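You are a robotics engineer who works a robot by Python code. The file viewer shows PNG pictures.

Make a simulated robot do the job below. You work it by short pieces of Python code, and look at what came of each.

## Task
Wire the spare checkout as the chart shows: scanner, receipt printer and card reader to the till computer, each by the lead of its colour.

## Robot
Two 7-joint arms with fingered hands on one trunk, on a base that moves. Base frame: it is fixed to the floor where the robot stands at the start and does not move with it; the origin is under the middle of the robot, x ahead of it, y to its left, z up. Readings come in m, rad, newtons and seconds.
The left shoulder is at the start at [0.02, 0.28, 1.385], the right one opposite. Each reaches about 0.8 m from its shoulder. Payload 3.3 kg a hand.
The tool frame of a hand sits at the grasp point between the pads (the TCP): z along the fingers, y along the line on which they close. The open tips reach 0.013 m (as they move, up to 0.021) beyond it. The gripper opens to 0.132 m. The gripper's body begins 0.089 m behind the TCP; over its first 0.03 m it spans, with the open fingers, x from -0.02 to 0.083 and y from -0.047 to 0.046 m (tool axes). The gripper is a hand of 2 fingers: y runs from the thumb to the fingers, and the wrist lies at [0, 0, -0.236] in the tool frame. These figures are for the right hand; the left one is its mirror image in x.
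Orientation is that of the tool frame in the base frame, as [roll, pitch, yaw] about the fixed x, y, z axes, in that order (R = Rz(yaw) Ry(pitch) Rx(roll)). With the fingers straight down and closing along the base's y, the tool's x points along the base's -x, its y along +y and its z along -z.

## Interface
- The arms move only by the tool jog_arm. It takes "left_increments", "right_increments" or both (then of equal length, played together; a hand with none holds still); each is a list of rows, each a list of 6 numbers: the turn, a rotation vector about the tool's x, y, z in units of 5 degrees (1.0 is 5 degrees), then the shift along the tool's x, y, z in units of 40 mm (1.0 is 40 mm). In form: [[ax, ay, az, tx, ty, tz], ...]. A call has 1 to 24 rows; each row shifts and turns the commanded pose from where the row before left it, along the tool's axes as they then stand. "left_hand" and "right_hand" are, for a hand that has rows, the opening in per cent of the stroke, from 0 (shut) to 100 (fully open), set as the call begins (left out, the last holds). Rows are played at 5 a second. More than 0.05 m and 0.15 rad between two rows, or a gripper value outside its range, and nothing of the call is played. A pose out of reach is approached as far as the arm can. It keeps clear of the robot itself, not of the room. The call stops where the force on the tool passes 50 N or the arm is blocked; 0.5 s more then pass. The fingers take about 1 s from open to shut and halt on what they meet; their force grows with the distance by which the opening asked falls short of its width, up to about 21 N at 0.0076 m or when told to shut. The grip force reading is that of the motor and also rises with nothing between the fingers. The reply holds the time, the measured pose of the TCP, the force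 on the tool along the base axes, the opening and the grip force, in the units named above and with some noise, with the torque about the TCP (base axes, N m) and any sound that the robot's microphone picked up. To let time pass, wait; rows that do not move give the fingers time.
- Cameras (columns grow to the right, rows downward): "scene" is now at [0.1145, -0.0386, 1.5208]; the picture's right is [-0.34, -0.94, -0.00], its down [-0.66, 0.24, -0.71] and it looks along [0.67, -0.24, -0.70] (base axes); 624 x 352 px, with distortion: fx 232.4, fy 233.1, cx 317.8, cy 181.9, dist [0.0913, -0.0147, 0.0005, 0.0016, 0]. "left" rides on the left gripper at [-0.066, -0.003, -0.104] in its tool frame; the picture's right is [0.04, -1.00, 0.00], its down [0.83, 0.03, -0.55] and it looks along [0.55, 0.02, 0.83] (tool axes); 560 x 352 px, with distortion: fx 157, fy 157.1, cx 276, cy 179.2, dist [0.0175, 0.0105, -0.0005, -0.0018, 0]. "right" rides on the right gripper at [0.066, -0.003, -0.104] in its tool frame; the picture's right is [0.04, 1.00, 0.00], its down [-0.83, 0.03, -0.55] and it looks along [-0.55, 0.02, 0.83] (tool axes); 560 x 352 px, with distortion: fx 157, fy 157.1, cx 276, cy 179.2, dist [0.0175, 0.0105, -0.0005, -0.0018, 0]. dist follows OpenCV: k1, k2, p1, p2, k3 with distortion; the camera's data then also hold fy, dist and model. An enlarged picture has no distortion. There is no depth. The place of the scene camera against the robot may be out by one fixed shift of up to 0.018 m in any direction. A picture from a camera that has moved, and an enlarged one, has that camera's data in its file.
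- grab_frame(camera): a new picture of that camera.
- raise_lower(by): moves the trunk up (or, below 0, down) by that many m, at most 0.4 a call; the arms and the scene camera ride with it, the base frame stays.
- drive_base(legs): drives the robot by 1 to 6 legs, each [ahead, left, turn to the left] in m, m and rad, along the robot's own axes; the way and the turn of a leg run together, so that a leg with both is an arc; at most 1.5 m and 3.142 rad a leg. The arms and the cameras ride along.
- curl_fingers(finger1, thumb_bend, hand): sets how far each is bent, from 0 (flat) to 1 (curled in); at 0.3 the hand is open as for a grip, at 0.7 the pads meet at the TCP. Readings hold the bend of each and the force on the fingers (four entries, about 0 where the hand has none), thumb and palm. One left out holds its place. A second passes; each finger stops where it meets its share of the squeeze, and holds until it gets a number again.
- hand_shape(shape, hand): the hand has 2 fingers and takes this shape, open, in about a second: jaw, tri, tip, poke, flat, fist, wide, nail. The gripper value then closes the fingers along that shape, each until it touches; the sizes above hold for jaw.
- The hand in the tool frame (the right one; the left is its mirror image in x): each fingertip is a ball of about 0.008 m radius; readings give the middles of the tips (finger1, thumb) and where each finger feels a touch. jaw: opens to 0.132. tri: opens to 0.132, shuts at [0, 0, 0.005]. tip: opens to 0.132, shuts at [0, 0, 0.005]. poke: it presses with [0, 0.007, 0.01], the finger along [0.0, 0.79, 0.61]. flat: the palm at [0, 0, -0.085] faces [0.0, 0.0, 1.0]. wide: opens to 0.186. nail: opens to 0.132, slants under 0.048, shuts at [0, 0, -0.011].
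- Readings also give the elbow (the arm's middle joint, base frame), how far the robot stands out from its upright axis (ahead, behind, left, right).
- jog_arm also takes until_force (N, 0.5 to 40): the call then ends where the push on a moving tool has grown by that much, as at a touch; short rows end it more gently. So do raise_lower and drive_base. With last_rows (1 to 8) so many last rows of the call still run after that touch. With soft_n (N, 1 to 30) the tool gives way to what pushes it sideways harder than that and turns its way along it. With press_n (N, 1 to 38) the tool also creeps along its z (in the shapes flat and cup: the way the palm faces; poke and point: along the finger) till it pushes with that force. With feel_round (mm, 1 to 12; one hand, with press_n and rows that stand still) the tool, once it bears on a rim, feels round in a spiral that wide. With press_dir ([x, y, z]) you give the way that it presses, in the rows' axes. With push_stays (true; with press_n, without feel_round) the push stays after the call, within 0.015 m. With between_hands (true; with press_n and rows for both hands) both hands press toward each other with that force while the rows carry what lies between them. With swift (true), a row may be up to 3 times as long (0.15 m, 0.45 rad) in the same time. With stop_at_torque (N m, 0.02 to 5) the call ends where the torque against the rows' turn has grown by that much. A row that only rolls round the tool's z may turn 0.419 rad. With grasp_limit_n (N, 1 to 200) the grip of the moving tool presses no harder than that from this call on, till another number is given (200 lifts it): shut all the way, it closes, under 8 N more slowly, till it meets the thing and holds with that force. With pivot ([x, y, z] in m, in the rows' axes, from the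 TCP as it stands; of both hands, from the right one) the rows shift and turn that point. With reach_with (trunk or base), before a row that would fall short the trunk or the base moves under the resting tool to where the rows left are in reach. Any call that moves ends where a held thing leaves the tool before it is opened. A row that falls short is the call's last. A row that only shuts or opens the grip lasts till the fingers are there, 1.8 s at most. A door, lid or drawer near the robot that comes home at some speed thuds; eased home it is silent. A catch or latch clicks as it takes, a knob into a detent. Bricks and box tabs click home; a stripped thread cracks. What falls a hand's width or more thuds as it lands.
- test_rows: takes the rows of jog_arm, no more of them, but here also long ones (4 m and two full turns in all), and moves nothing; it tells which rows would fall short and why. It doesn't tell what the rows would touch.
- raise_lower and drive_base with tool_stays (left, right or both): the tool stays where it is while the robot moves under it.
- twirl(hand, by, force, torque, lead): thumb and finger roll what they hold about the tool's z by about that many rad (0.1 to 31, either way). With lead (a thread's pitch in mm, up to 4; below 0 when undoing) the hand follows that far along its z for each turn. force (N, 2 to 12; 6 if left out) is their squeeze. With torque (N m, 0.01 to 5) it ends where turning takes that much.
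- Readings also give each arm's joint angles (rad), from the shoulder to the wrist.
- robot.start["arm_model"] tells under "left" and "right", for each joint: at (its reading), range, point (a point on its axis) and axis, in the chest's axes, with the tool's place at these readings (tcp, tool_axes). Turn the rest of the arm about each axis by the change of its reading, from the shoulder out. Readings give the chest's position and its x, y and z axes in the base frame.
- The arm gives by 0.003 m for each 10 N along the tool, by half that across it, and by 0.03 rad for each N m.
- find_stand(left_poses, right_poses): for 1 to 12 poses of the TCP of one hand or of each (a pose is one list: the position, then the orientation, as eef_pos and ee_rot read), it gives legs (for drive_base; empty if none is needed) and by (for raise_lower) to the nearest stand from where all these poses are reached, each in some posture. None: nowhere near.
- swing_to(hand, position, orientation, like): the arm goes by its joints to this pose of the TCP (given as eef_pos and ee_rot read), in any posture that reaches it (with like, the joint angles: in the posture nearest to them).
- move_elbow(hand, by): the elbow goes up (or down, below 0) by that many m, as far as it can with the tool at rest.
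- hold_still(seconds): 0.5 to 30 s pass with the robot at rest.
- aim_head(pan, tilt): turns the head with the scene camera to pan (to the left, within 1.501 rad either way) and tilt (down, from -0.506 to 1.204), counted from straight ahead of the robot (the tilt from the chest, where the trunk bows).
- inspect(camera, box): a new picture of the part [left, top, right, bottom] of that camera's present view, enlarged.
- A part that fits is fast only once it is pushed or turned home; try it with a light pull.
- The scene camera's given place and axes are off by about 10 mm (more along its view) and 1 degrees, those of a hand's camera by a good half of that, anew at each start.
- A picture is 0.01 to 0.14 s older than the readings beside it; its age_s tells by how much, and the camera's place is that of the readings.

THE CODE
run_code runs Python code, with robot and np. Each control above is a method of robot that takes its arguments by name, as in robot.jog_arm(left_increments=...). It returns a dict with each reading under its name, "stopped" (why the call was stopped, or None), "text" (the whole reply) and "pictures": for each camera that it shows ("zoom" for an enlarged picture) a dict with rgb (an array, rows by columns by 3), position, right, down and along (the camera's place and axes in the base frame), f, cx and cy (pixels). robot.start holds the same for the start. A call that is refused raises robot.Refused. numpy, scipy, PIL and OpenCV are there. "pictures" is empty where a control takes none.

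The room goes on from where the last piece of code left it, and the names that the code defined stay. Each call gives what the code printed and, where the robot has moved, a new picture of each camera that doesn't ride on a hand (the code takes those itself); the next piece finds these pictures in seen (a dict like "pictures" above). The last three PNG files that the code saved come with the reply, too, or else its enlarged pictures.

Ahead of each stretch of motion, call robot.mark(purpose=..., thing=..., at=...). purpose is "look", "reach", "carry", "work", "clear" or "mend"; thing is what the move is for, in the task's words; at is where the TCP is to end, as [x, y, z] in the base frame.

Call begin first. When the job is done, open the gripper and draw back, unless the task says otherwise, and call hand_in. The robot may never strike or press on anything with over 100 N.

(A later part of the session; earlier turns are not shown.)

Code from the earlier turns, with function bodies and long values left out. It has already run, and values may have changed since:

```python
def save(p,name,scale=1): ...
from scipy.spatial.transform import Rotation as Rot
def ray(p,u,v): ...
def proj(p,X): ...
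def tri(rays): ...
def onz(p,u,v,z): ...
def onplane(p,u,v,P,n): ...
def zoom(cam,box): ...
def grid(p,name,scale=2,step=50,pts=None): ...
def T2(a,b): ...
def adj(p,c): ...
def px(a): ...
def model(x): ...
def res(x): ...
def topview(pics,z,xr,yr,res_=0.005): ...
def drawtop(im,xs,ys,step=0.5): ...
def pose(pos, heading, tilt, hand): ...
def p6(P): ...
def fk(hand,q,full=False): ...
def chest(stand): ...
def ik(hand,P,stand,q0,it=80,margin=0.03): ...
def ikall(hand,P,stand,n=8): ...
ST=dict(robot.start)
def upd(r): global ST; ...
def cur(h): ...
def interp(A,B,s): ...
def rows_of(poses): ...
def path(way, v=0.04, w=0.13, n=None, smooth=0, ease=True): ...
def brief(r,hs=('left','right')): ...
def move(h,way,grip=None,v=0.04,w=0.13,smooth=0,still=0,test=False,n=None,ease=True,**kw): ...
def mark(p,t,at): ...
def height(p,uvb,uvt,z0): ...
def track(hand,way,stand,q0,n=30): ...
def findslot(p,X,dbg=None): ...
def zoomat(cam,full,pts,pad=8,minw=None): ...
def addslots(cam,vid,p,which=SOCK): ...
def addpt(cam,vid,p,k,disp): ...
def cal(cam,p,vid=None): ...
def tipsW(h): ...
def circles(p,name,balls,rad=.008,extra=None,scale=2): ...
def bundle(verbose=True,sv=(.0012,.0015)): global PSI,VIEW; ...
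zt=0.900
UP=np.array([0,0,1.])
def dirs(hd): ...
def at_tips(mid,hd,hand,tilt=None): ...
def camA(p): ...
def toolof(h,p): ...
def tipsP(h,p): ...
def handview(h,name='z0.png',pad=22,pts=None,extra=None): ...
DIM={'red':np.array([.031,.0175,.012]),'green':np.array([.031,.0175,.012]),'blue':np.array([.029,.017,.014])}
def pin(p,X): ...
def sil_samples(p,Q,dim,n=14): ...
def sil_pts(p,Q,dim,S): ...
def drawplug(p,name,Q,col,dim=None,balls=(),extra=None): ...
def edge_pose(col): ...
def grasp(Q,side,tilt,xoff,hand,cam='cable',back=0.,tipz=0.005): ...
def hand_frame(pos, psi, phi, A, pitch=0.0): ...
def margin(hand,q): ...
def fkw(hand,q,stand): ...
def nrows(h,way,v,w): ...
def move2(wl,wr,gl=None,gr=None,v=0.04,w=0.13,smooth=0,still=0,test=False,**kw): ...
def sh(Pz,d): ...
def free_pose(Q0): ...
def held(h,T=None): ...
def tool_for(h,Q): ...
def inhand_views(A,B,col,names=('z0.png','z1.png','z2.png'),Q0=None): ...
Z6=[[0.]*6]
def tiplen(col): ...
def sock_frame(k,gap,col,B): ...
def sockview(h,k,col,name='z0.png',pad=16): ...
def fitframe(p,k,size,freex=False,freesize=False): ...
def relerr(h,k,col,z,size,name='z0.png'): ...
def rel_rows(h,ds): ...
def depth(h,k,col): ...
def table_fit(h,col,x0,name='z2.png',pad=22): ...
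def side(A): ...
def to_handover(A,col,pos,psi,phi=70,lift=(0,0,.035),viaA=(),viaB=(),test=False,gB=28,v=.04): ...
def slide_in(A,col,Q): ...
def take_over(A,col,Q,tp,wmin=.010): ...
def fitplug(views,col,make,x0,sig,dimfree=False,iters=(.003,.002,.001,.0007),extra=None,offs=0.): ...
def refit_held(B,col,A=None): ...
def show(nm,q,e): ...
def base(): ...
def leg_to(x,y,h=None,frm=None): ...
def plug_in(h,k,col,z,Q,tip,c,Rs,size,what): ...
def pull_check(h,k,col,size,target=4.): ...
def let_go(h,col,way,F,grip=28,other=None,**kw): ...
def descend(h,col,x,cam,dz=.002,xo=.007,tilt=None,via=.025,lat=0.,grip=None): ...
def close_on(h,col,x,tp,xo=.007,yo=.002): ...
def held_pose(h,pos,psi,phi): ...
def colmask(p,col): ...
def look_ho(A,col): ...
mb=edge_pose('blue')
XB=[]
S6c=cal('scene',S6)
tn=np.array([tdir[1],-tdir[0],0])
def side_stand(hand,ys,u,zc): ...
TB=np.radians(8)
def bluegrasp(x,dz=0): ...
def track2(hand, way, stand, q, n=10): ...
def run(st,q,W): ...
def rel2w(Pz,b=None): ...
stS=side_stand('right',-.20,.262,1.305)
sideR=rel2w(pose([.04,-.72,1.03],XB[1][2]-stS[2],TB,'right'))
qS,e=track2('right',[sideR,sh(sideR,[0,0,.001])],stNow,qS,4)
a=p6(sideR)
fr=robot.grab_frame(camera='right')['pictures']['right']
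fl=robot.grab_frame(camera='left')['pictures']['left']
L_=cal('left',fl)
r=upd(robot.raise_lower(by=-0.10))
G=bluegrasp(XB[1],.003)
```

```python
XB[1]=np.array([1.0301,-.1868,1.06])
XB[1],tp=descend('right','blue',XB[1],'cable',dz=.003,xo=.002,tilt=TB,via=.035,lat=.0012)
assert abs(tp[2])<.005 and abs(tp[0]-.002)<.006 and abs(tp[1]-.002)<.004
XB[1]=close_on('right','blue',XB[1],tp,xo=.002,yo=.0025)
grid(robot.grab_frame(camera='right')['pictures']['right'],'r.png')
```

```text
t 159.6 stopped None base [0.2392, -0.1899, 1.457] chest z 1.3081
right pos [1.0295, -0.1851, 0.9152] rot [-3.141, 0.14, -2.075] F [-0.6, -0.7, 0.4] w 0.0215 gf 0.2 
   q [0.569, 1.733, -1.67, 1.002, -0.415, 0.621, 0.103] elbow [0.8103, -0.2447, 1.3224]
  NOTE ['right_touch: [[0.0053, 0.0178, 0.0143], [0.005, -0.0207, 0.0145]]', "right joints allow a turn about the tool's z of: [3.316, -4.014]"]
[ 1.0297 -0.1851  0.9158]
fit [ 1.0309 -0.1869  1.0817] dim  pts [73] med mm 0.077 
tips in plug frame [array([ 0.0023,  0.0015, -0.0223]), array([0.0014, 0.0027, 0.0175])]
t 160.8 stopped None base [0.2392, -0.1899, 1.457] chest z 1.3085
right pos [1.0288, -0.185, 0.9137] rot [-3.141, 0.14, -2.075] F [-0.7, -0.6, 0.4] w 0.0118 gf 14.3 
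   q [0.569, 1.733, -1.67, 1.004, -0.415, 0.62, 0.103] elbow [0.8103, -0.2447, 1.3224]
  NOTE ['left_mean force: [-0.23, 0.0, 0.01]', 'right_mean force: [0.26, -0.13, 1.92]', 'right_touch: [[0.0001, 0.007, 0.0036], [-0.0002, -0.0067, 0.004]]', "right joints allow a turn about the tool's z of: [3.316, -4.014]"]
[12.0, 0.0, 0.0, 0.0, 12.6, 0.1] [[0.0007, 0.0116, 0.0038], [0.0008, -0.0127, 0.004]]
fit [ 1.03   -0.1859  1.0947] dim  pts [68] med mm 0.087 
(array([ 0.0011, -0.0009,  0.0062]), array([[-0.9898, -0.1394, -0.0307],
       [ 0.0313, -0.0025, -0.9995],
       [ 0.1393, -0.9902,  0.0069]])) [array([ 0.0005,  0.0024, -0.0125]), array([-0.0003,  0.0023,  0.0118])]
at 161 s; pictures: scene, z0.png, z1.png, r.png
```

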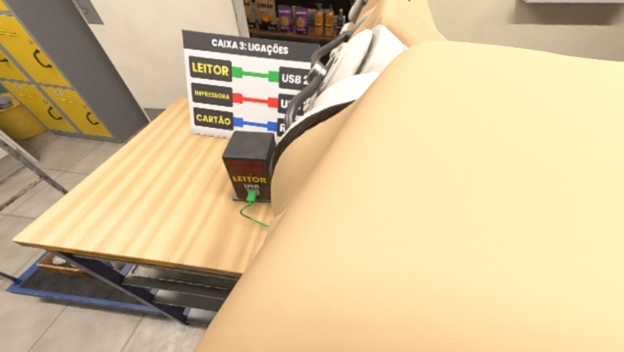

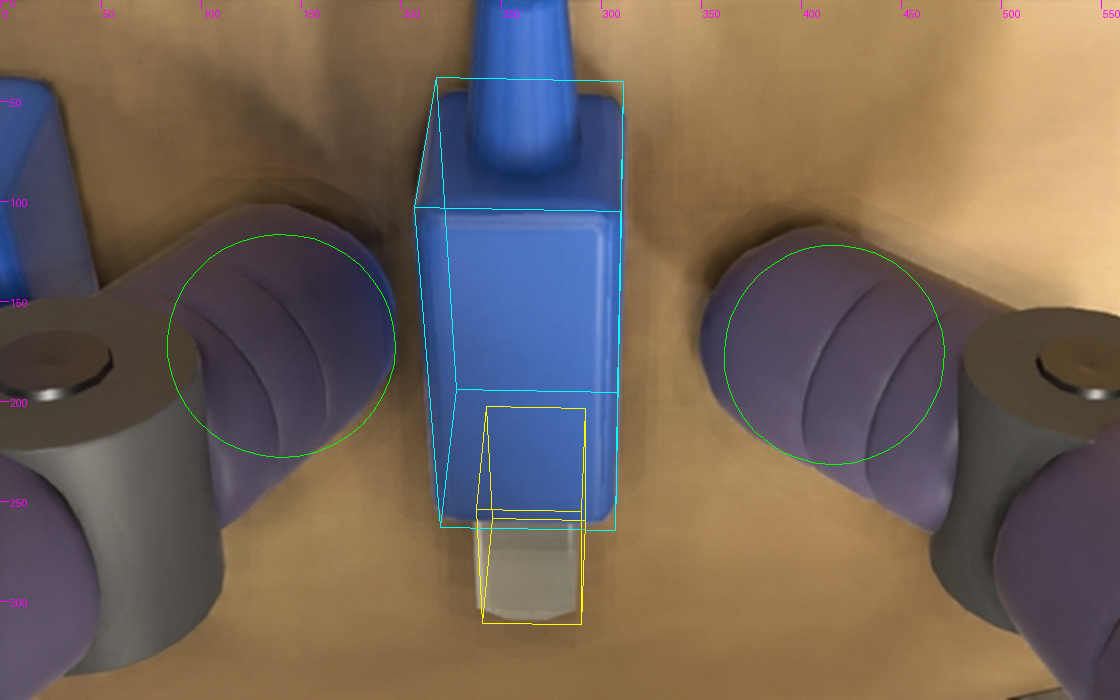

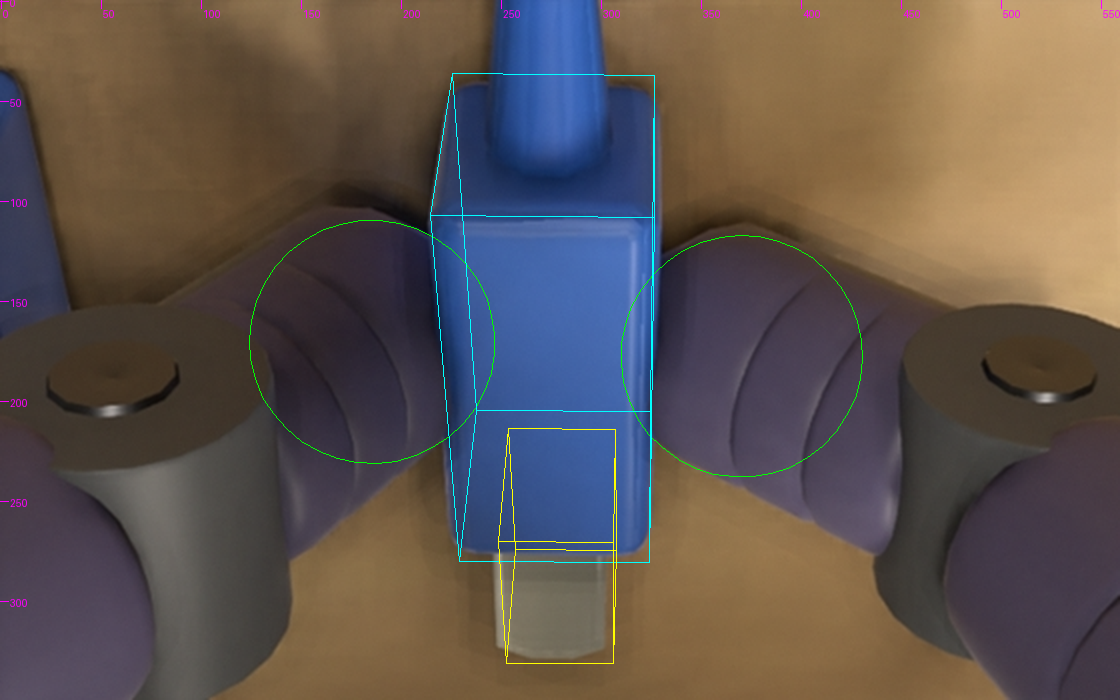

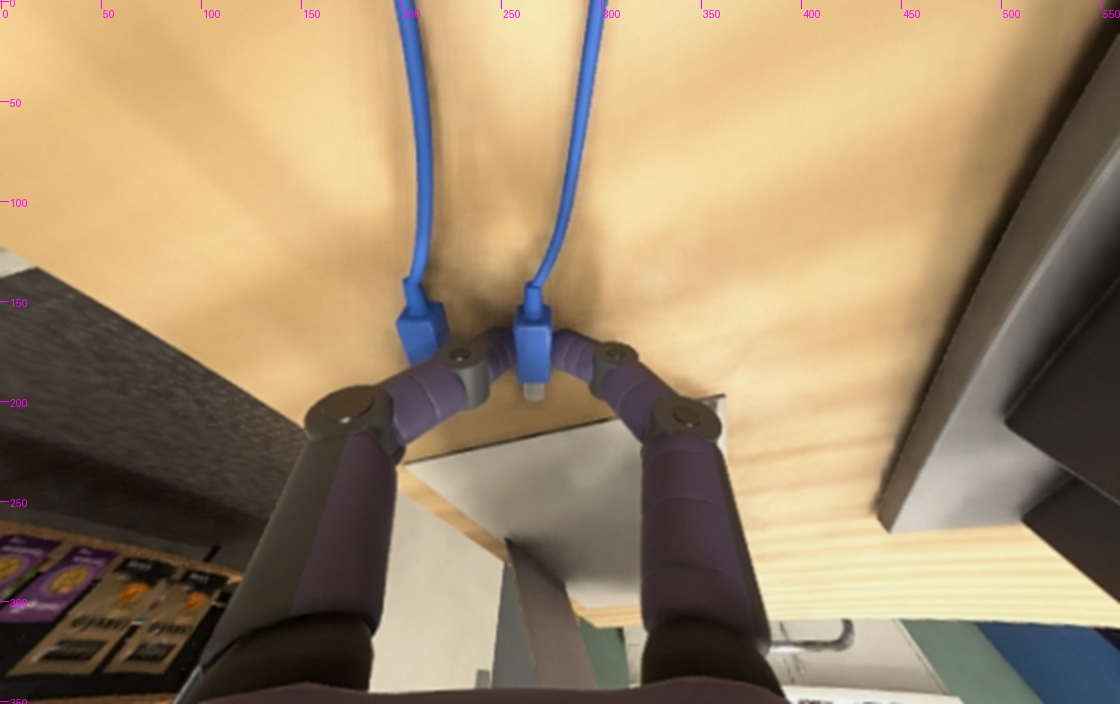

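```python
def onedge(h,x,dz=0): return tool_for(h,sh(mb(x),[0,0,dz]))
w=[sh(cur('right'),[-.004,-.003,.045]),onedge('right',[.93,-.255,np.radians(80)],.148)]
move('right',w,test=True,smooth=15)
o,xs,ys=topview([S6c],zt+.002,(.45,1.15),(-.7,.1),0.0009); drawtop(o[0],xs,ys,.1).save('ta.png')
```

```text
6 rows: every row is in reach
right fingertips at the last pose, as now bent (base frame): [[0.918, -0.252, 1.06], [0.942, -0.257, 1.06]]
at 161 s; pictures: scene, ta.png
```

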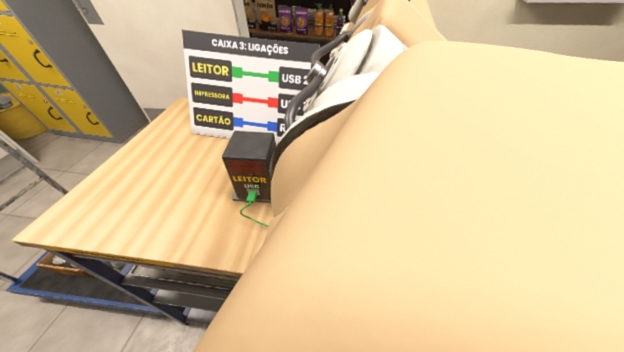

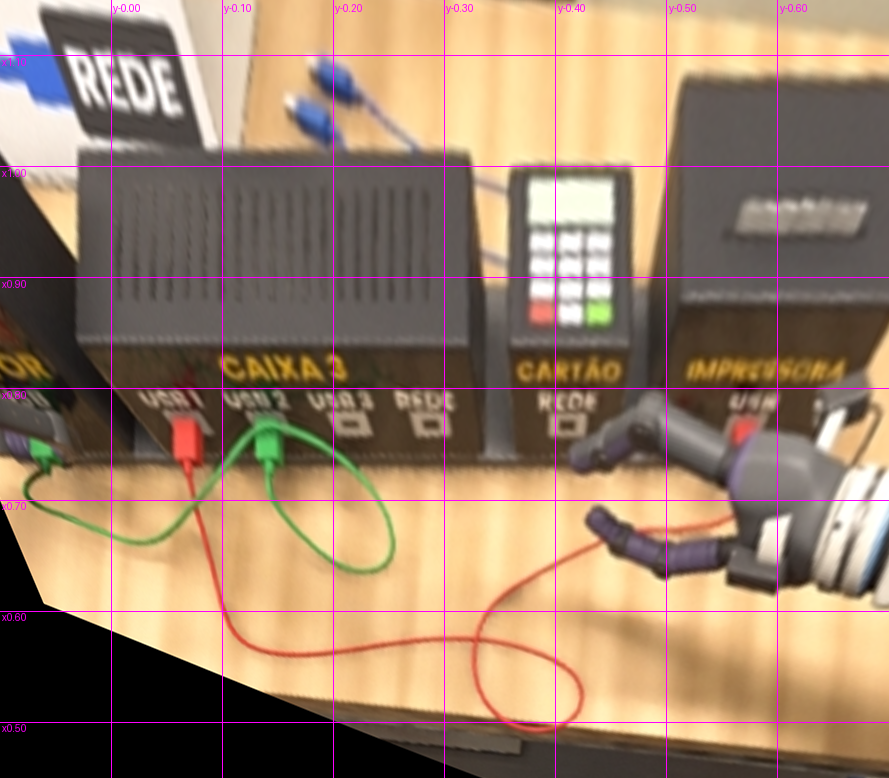

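```python
mark('carry','blue plug',[.657,-.34,.915])
r=move('right',w,smooth=15,v=.03); brief(r,['right'])
b=base(); r=upd(robot.drive_base(legs=[leg_to(b[0]-.20,b[1]-.07)])); brief(r); print('u',base()[:2]@tn[:2])
fr=robot.grab_frame(camera='right')['pictures']['right']; grid(fr,'r.png')
SD=[.657,-.34,np.radians(110)]
w=[onedge('right',[.672,-.335,np.radians(100)],.135),onedge('right',SD,.05),onedge('right',SD,.006)]
move('right',w,test=True,smooth=15)
```

```text
t 163.6 stopped None base [0.2392, -0.1899, 1.457] chest z 1.3071
right pos [0.9304, -0.2527, 1.0635] rot [-3.138, 0.137, -1.78] F [0.9, -0.2, -0.6] w 0.0117 gf 14.1 
   q [0.539, 2.396, -1.604, 1.698, -0.463, 0.616, -0.218] elbow [0.7277, -0.3255, 1.4752]
  NOTE ['right_touch: [[-0.0001, 0.0067, 0.0038], [0.0001, -0.0074, 0.0041]]', "right joints allow a turn about the tool's z of: [3.491, -3.316]"]
t 166.0 stopped None base [0.0401, -0.2566, 1.459] chest z 1.3084
left pos [-0.1624, 0.1243, 1.0592] rot [3.139, -0.452, 1.111] F [-0.2, 0.1, 0.1] w 0.0384 gf 0.0 
   q [1.67, 0.892, -1.499, 2.477, -1.459, -0.276, 1.222] elbow [-0.4216, 0.0202, 1.3286]
right pos [0.7301, -0.3207, 1.0642] rot [-3.139, 0.137, -1.774] F [0.0, -0.1, 0.3] w 0.0117 gf 13.9 
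   q [0.539, 2.396, -1.606, 1.7, -0.463, 0.616, -0.22] elbow [0.5291, -0.3892, 1.4755]
  NOTE ['right_touch: [[-0.0001, 0.0072, 0.0039], [-0.0004, -0.0071, 0.0039]]']
u 0.06829876005169558
7 rows: every row is in reach
right fingertips at the last pose, as now bent (base frame): [[0.645, -0.342, 0.915], [0.668, -0.334, 0.915]]
at 166 s; pictures: scene, r.png
```

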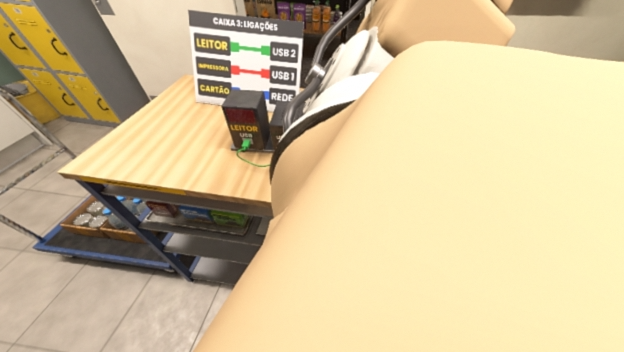

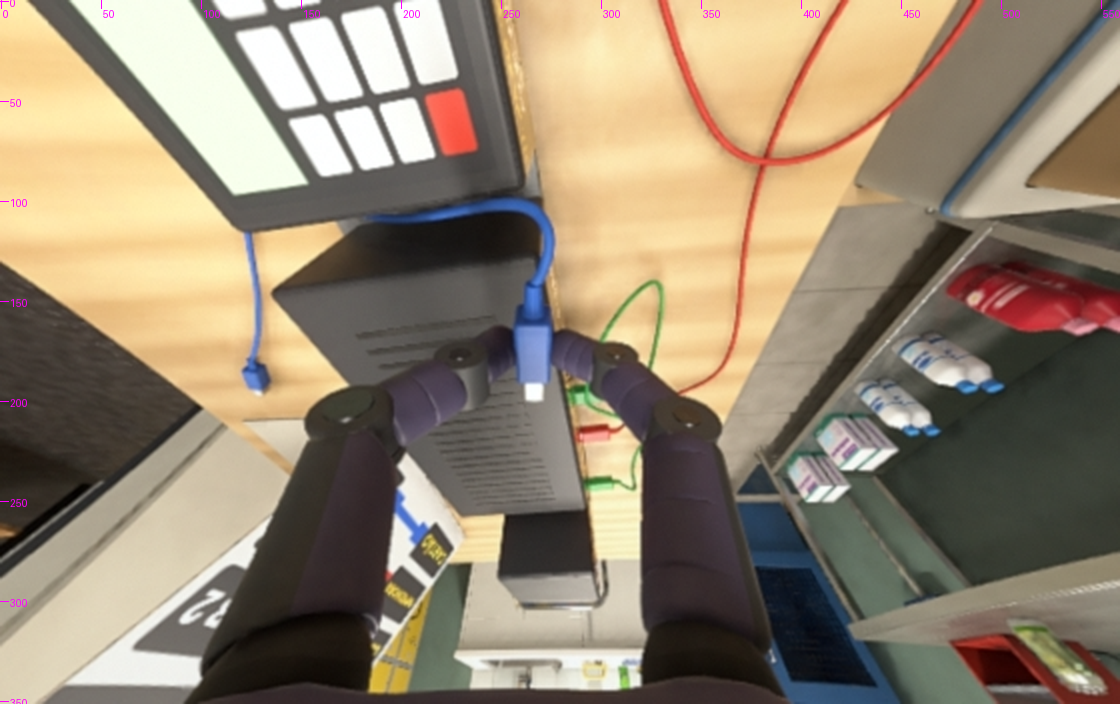

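```python
mark('carry','blue plug',w[-1][0]-[0,0,.005])
r=move('right',w,smooth=15,v=.028); brief(r,['right'])
def touch_down(h,zt_tcp):
    d=cur(h)[0][2]-zt_tcp; n=max(1,int(np.ceil(d/.003)))
    r=upd(robot.jog_arm(**{h+'_increments':rel_rows(h,[[0,0,-d/n]]*n)},until_force=2.5)); brief(r,[h])
touch_down('right',onedge('right',SD)[0][2]-.0005)
fr=robot.grab_frame(camera='right')['pictures']['right']; grid(fr,'r.png')
```

```text
t 168.4 stopped None base [0.0404, -0.2565, 1.459] chest z 1.3091
right pos [0.6567, -0.3379, 0.9195] rot [-3.14, 0.144, -1.253] F [-0.5, -0.4, -0.9] w 0.0117 gf 14.2 
   q [0.735, 2.155, -2.072, 1.806, -0.183, 0.293, -0.738] elbow [0.5642, -0.3976, 1.4009]
  NOTE ['right_touch: [[0.0007, 0.0074, 0.0043], [0.0003, -0.0067, 0.0045]]', "right joints allow a turn about the tool's z of: [4.189, -2.443]"]
t 169.3 stopped None base [0.0404, -0.2565, 1.459] chest z 1.309
right pos [0.6578, -0.339, 0.9136] rot [-3.138, 0.141, -1.255] F [-0.2, 0.7, 0.0] w 0.0117 gf 13.3 
   q [0.745, 2.14, -2.087, 1.796, -0.176, 0.286, -0.735] elbow [0.5677, -0.3963, 1.3978]
  NOTE ['right_touch: [[-0.0001, 0.0067, 0.0039], [0.0002, -0.007, 0.0044]]', "right joints allow a turn about the tool's z of: [4.189, -2.443]"]
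at 169 s; pictures: scene, r.png
```

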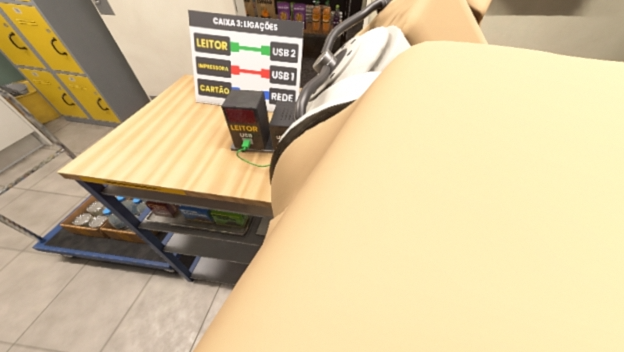

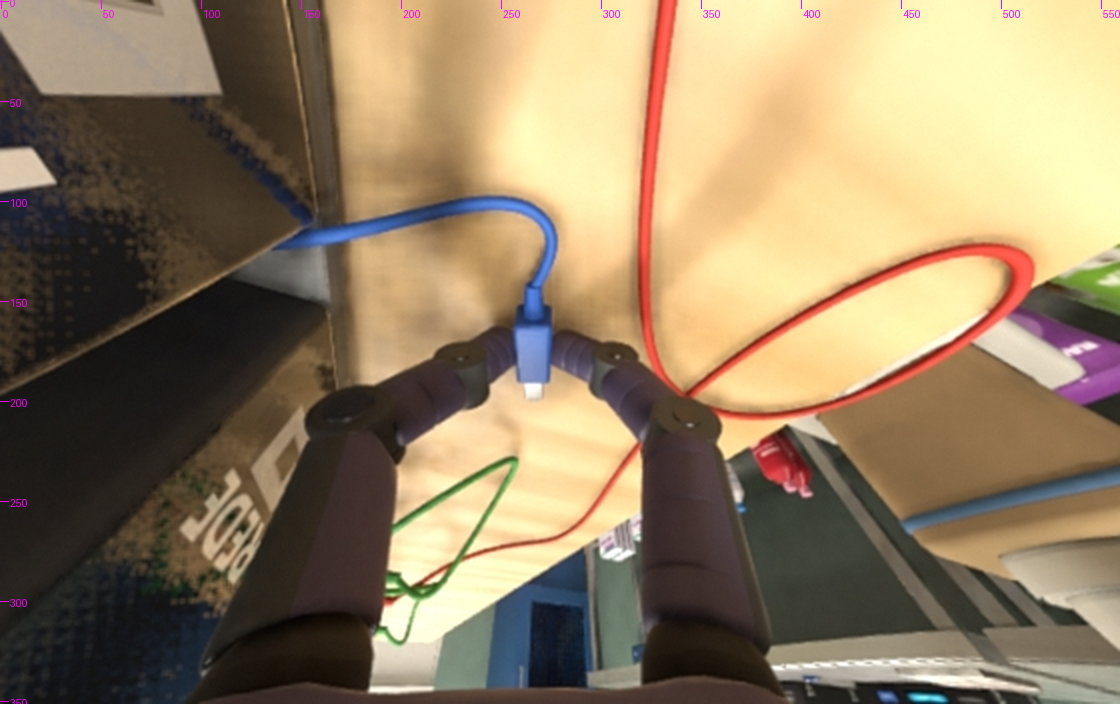

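```python
for i,c in enumerate(['scene','right','left']):
    p=robot.grab_frame(camera=c)['pictures'][c]; save(p,f'z{i}.png',2)
print({k:v for k,v in ST.items() if k not in('pictures','text')})
```

```text
{'stopped': None, 't': 169.3, 'left_eef_pos': [-0.1615, 0.1241, 1.0605], 'left_ee_rot': [3.139, -0.451, 1.111], 'left_contact_force': [0.3, 0.0, 0.2], 'left_wrist_torque': [-0.03, 0.01, 0.0], 'left_width': 0.0384, 'left_gripper_force': 0.1, 'left_shape': 'jaw', 'left_bend': [0.59, 0.58], 'left_finger forces': [0.0, 0.1, 0.0, 0.0, 0.1, 0.0], 'left_fingertips': [[0.0001, 0.0256, 0.0053], [-0.0001, -0.027, 0.005]], 'left_joint angles': [1.67, 0.89, -1.499, 2.475, -1.459, -0.276, 1.222], 'left_elbow': [-0.4207, 0.0201, 1.3295], 'right_eef_pos': [0.6578, -0.339, 0.9136], 'right_ee_rot': [-3.138, 0.141, -1.255], 'right_contact_force': [-0.2, 0.7, 0.0], 'right_wrist_torque': [0.01, -0.01, 0.05], 'right_width': 0.0117, 'right_gripper_force': 13.3, 'right_shape': 'jaw', 'right_bend': [0.68, 0.67], 'right_finger forces': [12.2, 0.0, 0.0, 0.0, 12.3, 0.0], 'right_fingertips': [[0.0007, 0.0116, 0.0038], [-0.0002, -0.0121, 0.0039]], 'right_joint angles': [0.745, 2.14, -2.087, 1.796, -0.176, 0.286, -0.735], 'right_elbow': [0.5677, -0.3963, 1.3978], 'trunk travel left (down, up)': [-0.59, 0.171], 'robot x, y, heading': [0.0404, -0.2565, 1.459], 'stands out': [0.382, 0.297, 0.549, 0.681], 'chest position': [0.0424, -0.2541, 1.309], 'chest axes': [[0.1074, 0.9942, -0.0071], [-0.9942, 0.1074, 0.0013], [0.002, 0.0069, 1.0]], 'head pan, tilt': [-1.419, 0.85], 'arm_model': {'left': {'at': [2.08113, -0.23876, -1.80415, 1.37078, -1.31633, 0.5524, -1.51896], 'range': [[-1.15192, 2.96706], [-0.40143, 2.56563], [-2.56563, 2.56563], [0.03491, 2.51327], [-1.46608, 1.46608], [-2.00713, 2.00713],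 [-3.00197, 3.00197]], 'point': [[0.0156, 0.2163, 0.0006], [0.0156, 0.2824, 0.0005], [0.0895, 0.2618, 0.0422], [0.2595, 0.1869, 0.1308], [0.3, -0.0071, 0.1038], [0.3374, -0.0092, 0.0438], [0.3378, -0.0093, -0.0112]], 'axis': [[0.0, -1.0, 0.0015], [-0.4912, 0.0013, 0.871], [-0.8463, 0.2358, -0.4777], [0.5256, 0.2234, -0.8209], [-0.8467, 0.0431, -0.5303], [0.0519, 0.9986, -0.0017], [-0.0066, 0.0021, 1.0]], 'slides': [False, False, False, False, False, False, False], 'tcp': [0.339, -0.0097, -0.1925], 'tool_axes': [[-1.0, 0.0, -0.0066], [0.0001, 1.0, -0.0021], [0.0066, -0.0021, -1.0]]}, 'right': {'at': [2.37365, 0.67981, -1.67325, 2.3822, -1.37672, 0.71628, 1.74341], 'range': [[-1.15192, 2.96706], [-0.40143, 2.56563], [-2.56563, 2.56563], [0.03491, 2.51327], [-1.46608, 1.46608], [-2.00713, 2.00713], [-3.00197, 3.00197]], 'point': [[0.0156, -0.212, 0.0013], [0.0156, -0.2781, 0.0014], [0.0626, -0.3329, 0.0505], [0.1867, -0.439, 0.1758], [0.1994, -0.2396, 0.1655], [0.2455, -0.2317, 0.1125], [0.246, -0.2318, 0.0575]], 'axis': [[0.0, -1.0, 0.0015], [0.7216, -0.0011, -0.6923], [0.5384, -0.6278, 0.5622], [-0.6733, 0.0807, 0.735], [0.7382, 0.1293, 0.6621], [-0.1706, 0.9853, -0.0022], [0.0076, -0.0009, -1.0]], 'slides': [False, False, False, False, False, False, False], 'tcp': [0.2473, -0.2319, -0.1239], 'tool_axes': [[-1.0, 0.0011, -0.0076], [0.0011, 1.0, -0.0009], [0.0076, -0.0009, -1.0]]}}, "left joints allow a turn about the tool's z of": [4.189, -1.745], "right joints allow a turn about the tool's z of": [4.189, -2.443], 'right_touch': [[-0.0001, 0.0067, 0.0039], [0.0002, -0.007, 0.0044]], 'left_mean force': [-0.23, 0.0, 0.01], 'right_mean force': [0.26, -0.13, 1.92], 'left_touch': [[0.0006, 0.0093, 0.0049], [0.0005, -0.0089, 0.0039]], 'stopped in row 9 (right hand)': "the force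 on the tool changed by as much as was asked; the commanded pose now lies on the row's line, as far along as the tool got", 'heard': 'snap', 'stopped in row 10 (right hand)': "the force on the tool changed by as much as was asked; the commanded pose now lies on the row's line, as far along as the tool got", 'stopped in row 10 (left hand)': "the force on the tool changed by as much as was asked; the commanded pose now lies on the row's line, as far along as the tool got"}
at 169 s; pictures: z0.png, z1.png, z2.png
```

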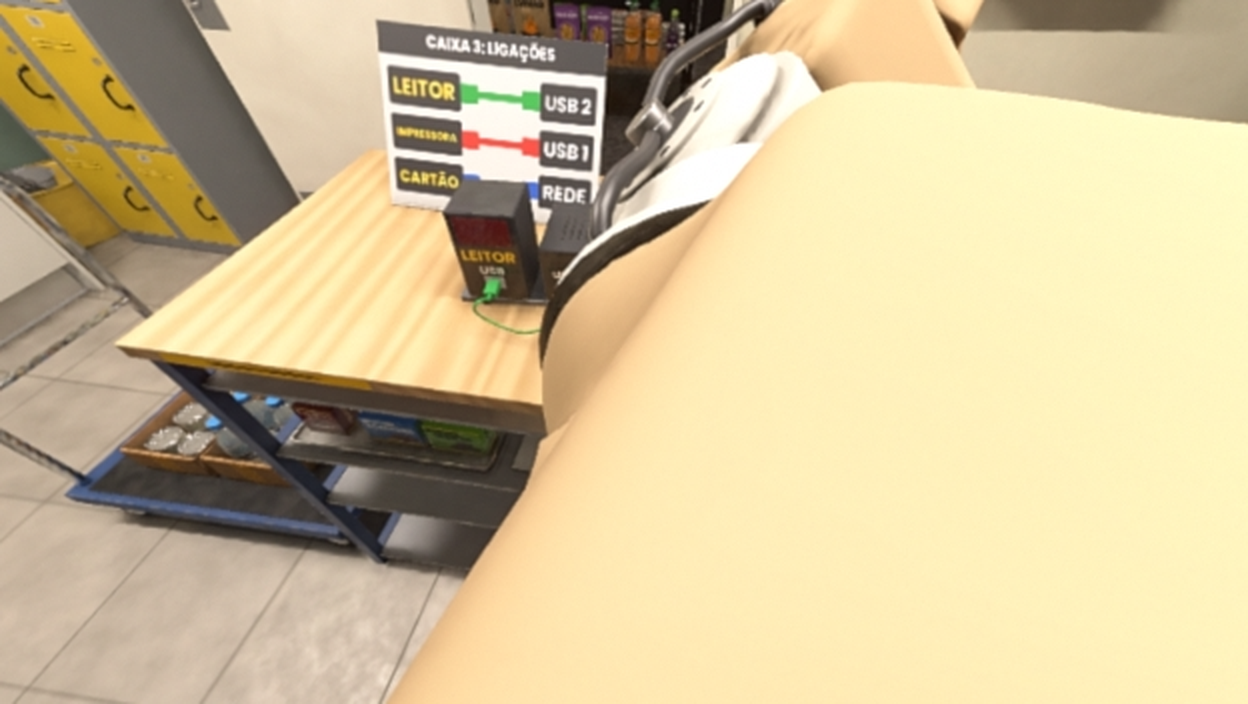

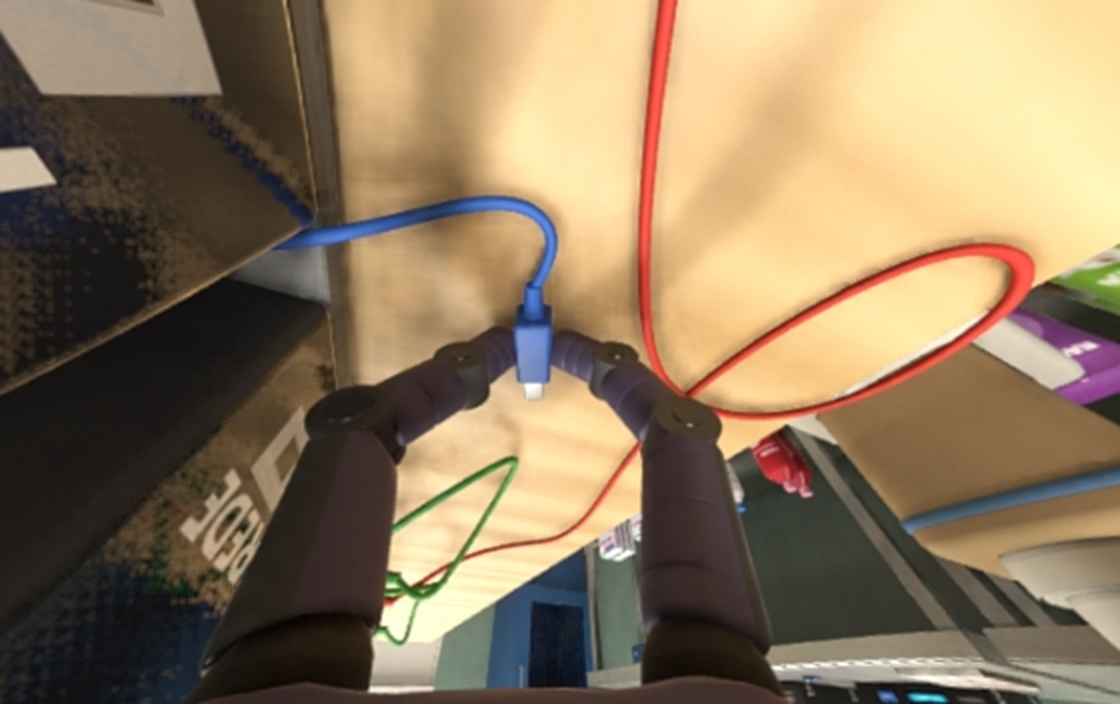

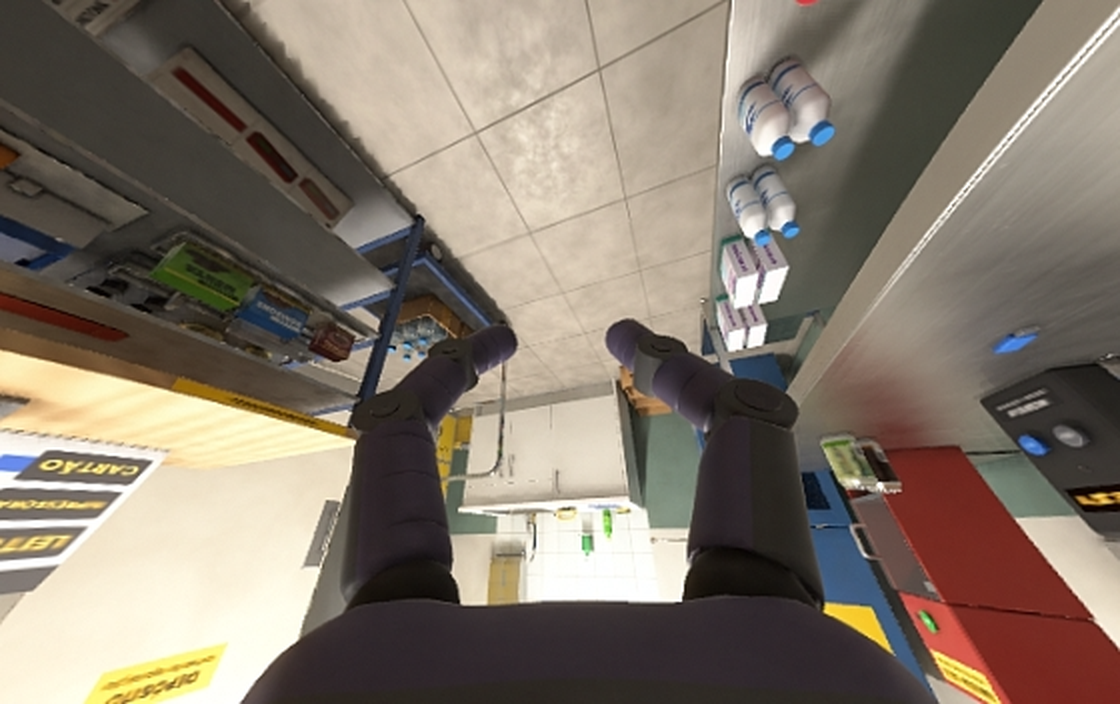

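```python
c0=cur('right')
W=[sh(c0,[0,0,.05]), pose([.665,-.337,1.03],np.radians(100),TB,'right'), pose([.73,-.32,1.064],np.radians(80),TB,'right')]
move('right',W,smooth=20,test=True)
b=base(); st=(b[0],b[1],b[2],1.309)
q=np.array(ST['right_joint angles'])
q=run(st,q,[c0]+W)
# after the drive
Tq=fkw('right',q,stS); print(Tq[0])
for tl in (8,0,-5,-10,-20):
    for x in (XB[0],XB[0]+[-.02,-.012,-.3]):
        G=grasp(mb(x),[0,1,0],np.radians(tl),.002,'right','cable')
        print(tl,x); run(stS,q,[Tq,sh(G,[0,0,.06]),G])
```

```text
7 rows: every row is in reach
right fingertips at the last pose, as now bent (base frame): [[0.717, -0.317, 1.06], [0.741, -0.321, 1.06]]
   [ 0.66 -0.34  0.96] 0.0 [ 0.51  2.23 -1.94  1.87 -0.11  0.36 -0.68] [ 0.56 -0.38  1.44]
   [ 0.66 -0.34  1.03] 0.0 [ 0.33  2.4  -1.82  1.92 -0.03  0.5  -0.48] [ 0.53 -0.36  1.49]
   [ 0.73 -0.32  1.06] 0.0 [ 0.26  2.37 -1.71  1.7  -0.04  0.65 -0.06] [ 0.54 -0.34  1.49]
[ 0.9318 -0.2538  1.0601]
8 [ 1.0652 -0.206   1.0669]
   [ 1.07 -0.2   0.97] 0.0 [ 0.13  1.76 -1.43  0.79 -0.23  0.9   0.23] [ 0.81 -0.23  1.33]
   [ 1.07 -0.2   0.91] 0.0 [ 0.12  1.56 -1.46  0.59 -0.17  0.9   0.24] [ 0.81 -0.23  1.28]
8 [ 1.0452 -0.218   0.7669]
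   [ 1.05 -0.22  0.97] 0.0 [ 0.3   1.87 -1.55  1.05 -0.29  0.71  0.49] [ 0.81 -0.25  1.36]
   [ 1.05 -0.22  0.91] 0.0 [ 0.36  1.71 -1.71  0.93 -0.15  0.68  0.57] [ 0.81 -0.24  1.32]
0 [ 1.0652 -0.206   1.0669]
   [ 1.07 -0.2   0.97] 0.0 [-0.77  1.72 -0.73  0.59 -0.14  1.08  0.38] [ 0.82 -0.2   1.31]
   [ 1.07 -0.2   0.91] 0.015 [-1.12  1.67 -0.4   0.68 -0.08  0.91  0.42] [ 0.82 -0.2   1.29]
0 [ 1.0452 -0.218   0.7669]
   [ 1.05 -0.22  0.97] 0.0 [-0.19  1.77 -1.13  0.81 -0.42  0.93  0.44] [ 0.81 -0.21  1.34]
   [ 1.05 -0.22  0.91] 0.001 [-1.12  1.65 -0.4   0.69 -0.08  0.92  0.7 ] [ 0.81 -0.21  1.29]
-5 [ 1.0652 -0.206   1.0669]
   [ 1.07 -0.2   0.97] 0.005 [-1.12  1.74 -0.53  0.52  0.03  1.16  0.56] [ 0.82 -0.19  1.3 ]
   [ 1.07 -0.2   0.91] 0.026 [-1.12  1.73 -0.44  0.71 -0.1   0.92  0.45] [ 0.82 -0.19  1.3 ]
-5 [ 1.0452 -0.218   0.7669]
   [ 1.05 -0.22  0.97] 0.0 [-0.77  1.75 -0.74  0.64 -0.26  1.11  0.6 ] [ 0.82 -0.2   1.32]
   [ 1.05 -0.22  0.91] 0.014 [-1.12  1.7  -0.45  0.71 -0.09  0.95  0.74] [ 0.82 -0.2   1.29]
-10 [ 1.0652 -0.206   1.0669]
   [ 1.07 -0.2   0.97] 0.016 [-1.12  1.79 -0.59  0.57  0.02  1.16  0.6 ] [ 0.81 -0.18  1.31]
   [ 1.07 -0.2   0.91] 0.042 [-1.12  1.76 -0.37  0.72 -0.34  0.97  0.3 ] [ 0.82 -0.18  1.3 ]
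-10 [ 1.0452 -0.218   0.7669]
   [ 1.05 -0.22  0.97] 0.007 [-1.12  1.75 -0.57  0.54  0.04  1.23  0.87] [ 0.82 -0.19  1.3 ]
   [ 1.05 -0.22  0.91] 0.028 [-1.12  1.74 -0.49  0.73 -0.1   0.99  0.76] [ 0.82 -0.19  1.3 ]
-20 [ 1.0652 -0.206   1.0669]
   [ 1.07 -0.2   0.97] 0.044 [-1.12  1.89 -0.62  0.67 -0.18  1.21  0.48] [ 0.81 -0.15  1.32]
   [ 1.07 -0.2   0.91] 0.07 [-1.12  1.84 -0.43  0.79 -0.43  1.    0.3 ] [ 0.81 -0.16  1.31]
-20 [ 1.0452 -0.218   0.7669]
   [ 1.05 -0.22  0.97] 0.037 [-1.12  1.81 -0.71  0.6   0.23  1.29  1.06] [ 0.81 -0.18  1.31]
   [ 1.05 -0.22  0.91] 0.063 [-1.12  1.82 -0.67  0.79  0.11  1.1   0.97] [ 0.81 -0.17  1.31]
at 169 s; pictures: scene
```

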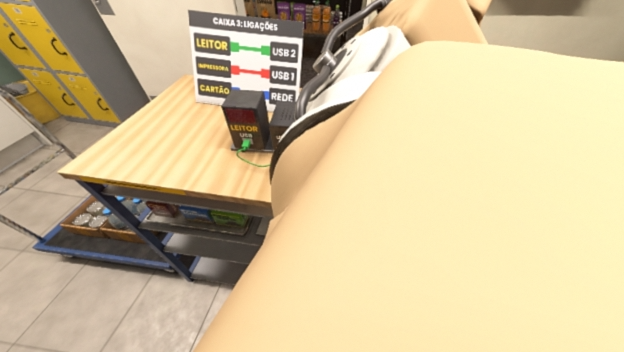

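```python
mark('clear','blue plug',W[-1][0])
r=upd(robot.jog_arm(right_increments=Z6,right_hand=20))
r=move('right',W,smooth=20); brief(r,['right'])
p=robot.grab_frame(camera='right')['pictures']['right']; save(p,'z0.png',2)
pA=p
```

```text
t 172.9 stopped None base [0.0404, -0.2565, 1.459] chest z 1.309
right pos [0.7292, -0.3197, 1.0647] rot [-3.139, 0.133, -1.747] F [-0.4, -1.0, -0.1] w 0.0266 gf 0.0 
   q [0.518, 2.402, -1.607, 1.705, -0.438, 0.623, -0.236] elbow [0.5267, -0.3886, 1.4775]
  NOTE ["right joints allow a turn about the tool's z of: [3.665, -3.316]"]
at 173 s; pictures: scene, z0.png
```

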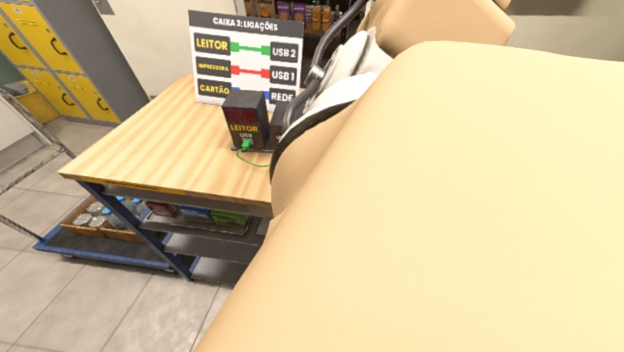

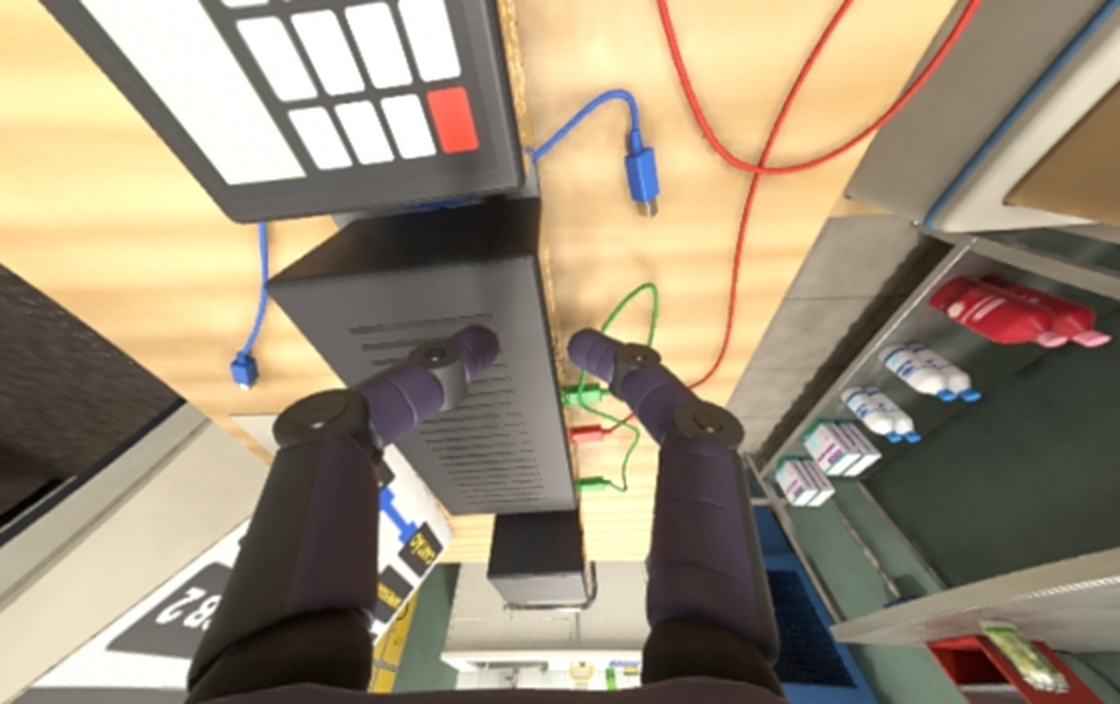

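```python
pc=cal('right',pA)
a=onz(pc,122,186,zt+.008); print(a)
xb2=table_fit('right','blue',np.array([.657,-.34,np.radians(112)]),'z0.png')
xb1=table_fit('right','blue',np.array([a[0],a[1],np.radians(60)]),'z1.png',pad=14)
print(xb2,np.degrees(xb2[2]),xb1,np.degrees(xb1[2]))
```

```text
[ 1.0649 -0.2037  0.908 ]
fit [ 0.6572 -0.3381  1.8177] dim  pts [36] med mm 0.059 
fit [ 1.0628 -0.2056  1.0051] dim  pts [75] med mm 0.075 
[ 0.6572 -0.3381  1.8177] 104.14479271508272 [ 1.0628 -0.2056  1.0051] 57.587897127846276
at 173 s; pictures: z0.png, z1.png
```

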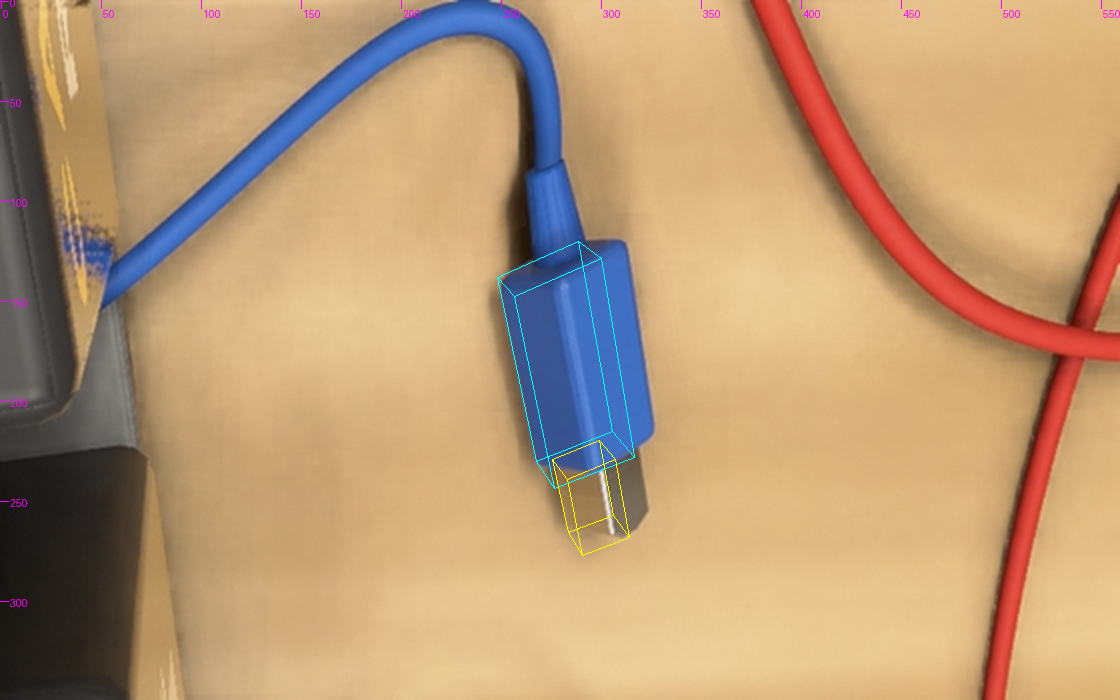

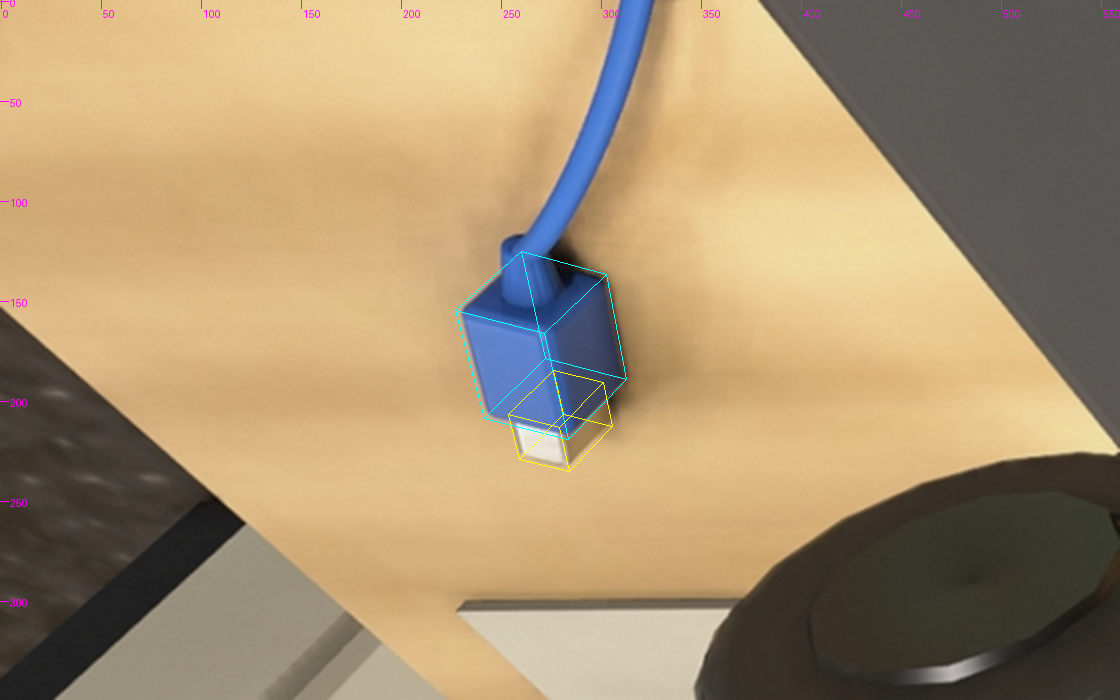

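```python
def mroll(x):
    f,l=dirs(x[2]); R_=np.stack([f,UP,-l],1)@Rot.from_rotvec([x[3],0,0]).as_matrix(); d=DIM['blue']
    hz=(abs(np.cos(x[3]))*d[1]+abs(np.sin(x[3]))*d[2])/2
    return np.array([x[0],x[1],zt+hz+x[4]]),R_
fl=robot.grab_frame(camera='right')['pictures']['right']; z=zoomat('right',cal('right',fl),[mb(xb2)[0]+mb(xb2)[1][:,0]*s for s in(-.026,.026)],22)
for r0 in (-.5,.5):
    x,_=fitplug([cal('right',z)],'blue',mroll,np.r_[xb2+[-.002,0,0],r0,0],[.01,.01,.2,.6,.001],iters=(.005,.003,.0015,.0007))
    drawplug(cal('right',z),'z0.png' if r0<0 else 'z1.png',mroll(x),'blue')
def w2rel(Pz,b):
    R_=Rot.from_euler('z',b[2]).as_matrix(); return R_.T@(Pz[0]-np.array([b[0],b[1],0])),R_.T@Pz[1]
b0=base(); bF=np.array([.188,-.37,0.])
for hd in (80,40,0):
  for zz in (1.06,1.12):
    H=pose([.64,-.35,zz],np.radians(hd),TB,'right')
    Wt=[H]+[rel2w(w2rel(H,b0+(bF-b0)*s),b0) for s in np.linspace(0,1,9)[1:]]
    print(hd,zz); move('right',Wt,test=True)
```

```text
fit [ 0.6557 -0.3395  1.8143 -0.4921 -0.0002] dim  pts [72] med mm 0.036 
fit [ 0.6553 -0.3389  1.8095  0.8493 -0.0008] dim  pts [67] med mm 0.095 
80 1.06
26 rows: right hand would fall short: row 18, 19, 20, 21, 22, 23, 24 (row 18: joint 1, 2 at its end (1 is at the shoulder); short by 0.028 m and 0.052 rad; no clear posture reaches the last pose from here; it does with the base 0.1 m ahead and 0.0 to the left; it does with the tool turned by [0.244, -0.07, -0.035] rad about the base axes; with reach_with the robot looks for a place from which the rows are in reach)
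right fingertips at the last pose, as now bent (base frame): [[0.062, 0.173, 1.058], [0.074, 0.214, 1.059]]
80 1.12
26 rows: right hand would fall short: row 6, 7, 8, 9, 10, 11, 12, 13, 14, 15, 16, 17, 18, 19, 20, 21, 22, 23, 24 (row 6: joint 2, 5 at its end (1 is at the shoulder); short by 0.015 m and 0.017 rad; no clear posture reaches the last pose from here; it does with the base 0.1 m ahead and 0.0 to the left; it does with the tool turned by [0.244, -0.07, -0.035] rad about the base axes; with reach_with the robot looks for a place from which the rows are in reach)
right fingertips at the last pose, as now bent (base frame): [[0.062, 0.172, 1.118], [0.074, 0.213, 1.119]]
40 1.06
29 rows: right hand would fall short: row 8, 9, 10, 11, 12, 13, 14, 15, 16, 17, 18, 19, 20, 21, 22, 23, 24 (row 8: joint 1, 2, 5 at its end (1 is at the shoulder); short by 0.021 m and 0.035 rad; no clear posture reaches the last pose from here; it does with the base 0.1 m ahead and 0.0 to the left; it does with the tool turned by [-0.14, 0.209, 0.035] rad about the base axes; with reach_with the robot looks for a place from which the rows are in reach)
right fingertips at the last pose, as now bent (base frame): [[0.051, 0.181, 1.058], [0.087, 0.205, 1.059]]
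40 1.12
29 rows: right hand would fall short: row 8, 9, 10, 11, 12, 13, 14, 15, 16, 17, 18, 19, 20, 21, 22, 23, 24 (row 8: joint 2, 5 at its end (1 is at the shoulder); short by 0.049 m and 0.07 rad; no clear posture reaches the last pose from here; it does with the base 0.1 m ahead and 0.0 to the left; it does with the tool turned by [-0.14, 0.209, 0.035] rad about the base axes; with reach_with the robot looks for a place from which the rows are in reach)
right fingertips at the last pose, as now bent (base frame): [[0.051, 0.181, 1.118], [0.087, 0.205, 1.119]]
0 1.06
34 rows: right hand would fall short: row 10, 11, 12, 13, 14, 15, 16, 17, 18, 19, 20, 21, 22, 23, 24 (row 10: joint 1, 2 at its end (1 is at the shoulder); short by 0.02 m and 0.035 rad; no clear posture reaches the last pose from here; it does with the base 0.071 m ahead and 0.071 to the left; it does with the tool turned by [0.035, 0.262, 0.035] rad about the base axes; with reach_with the robot looks for a place from which the rows are in reach)
right fingertips at the last pose, as now bent (base frame): [[0.048, 0.195, 1.058], [0.09, 0.191, 1.059]]
0 1.12
34 rows: right hand would fall short: row 10, 11, 12, 13, 14, 15, 16, 17, 18, 19, 20, 21, 22, 23, 24 (row 10: joint 2, 5 at its end (1 is at the shoulder); short by 0.039 m and 0.052 rad; no clear posture reaches the last pose from here; it does with the base 0.1 m ahead and 0.0 to the left; it does with the tool turned by [0.035, 0.262, 0.035] rad about the base axes; with reach_with the robot looks for a place from which the rows are in reach)
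right fingertips at the last pose, as now bent (base frame): [[0.048, 0.195, 1.118], [0.09, 0.19, 1.119]]
at 173 s; pictures: scene, z0.png, z1.png
```

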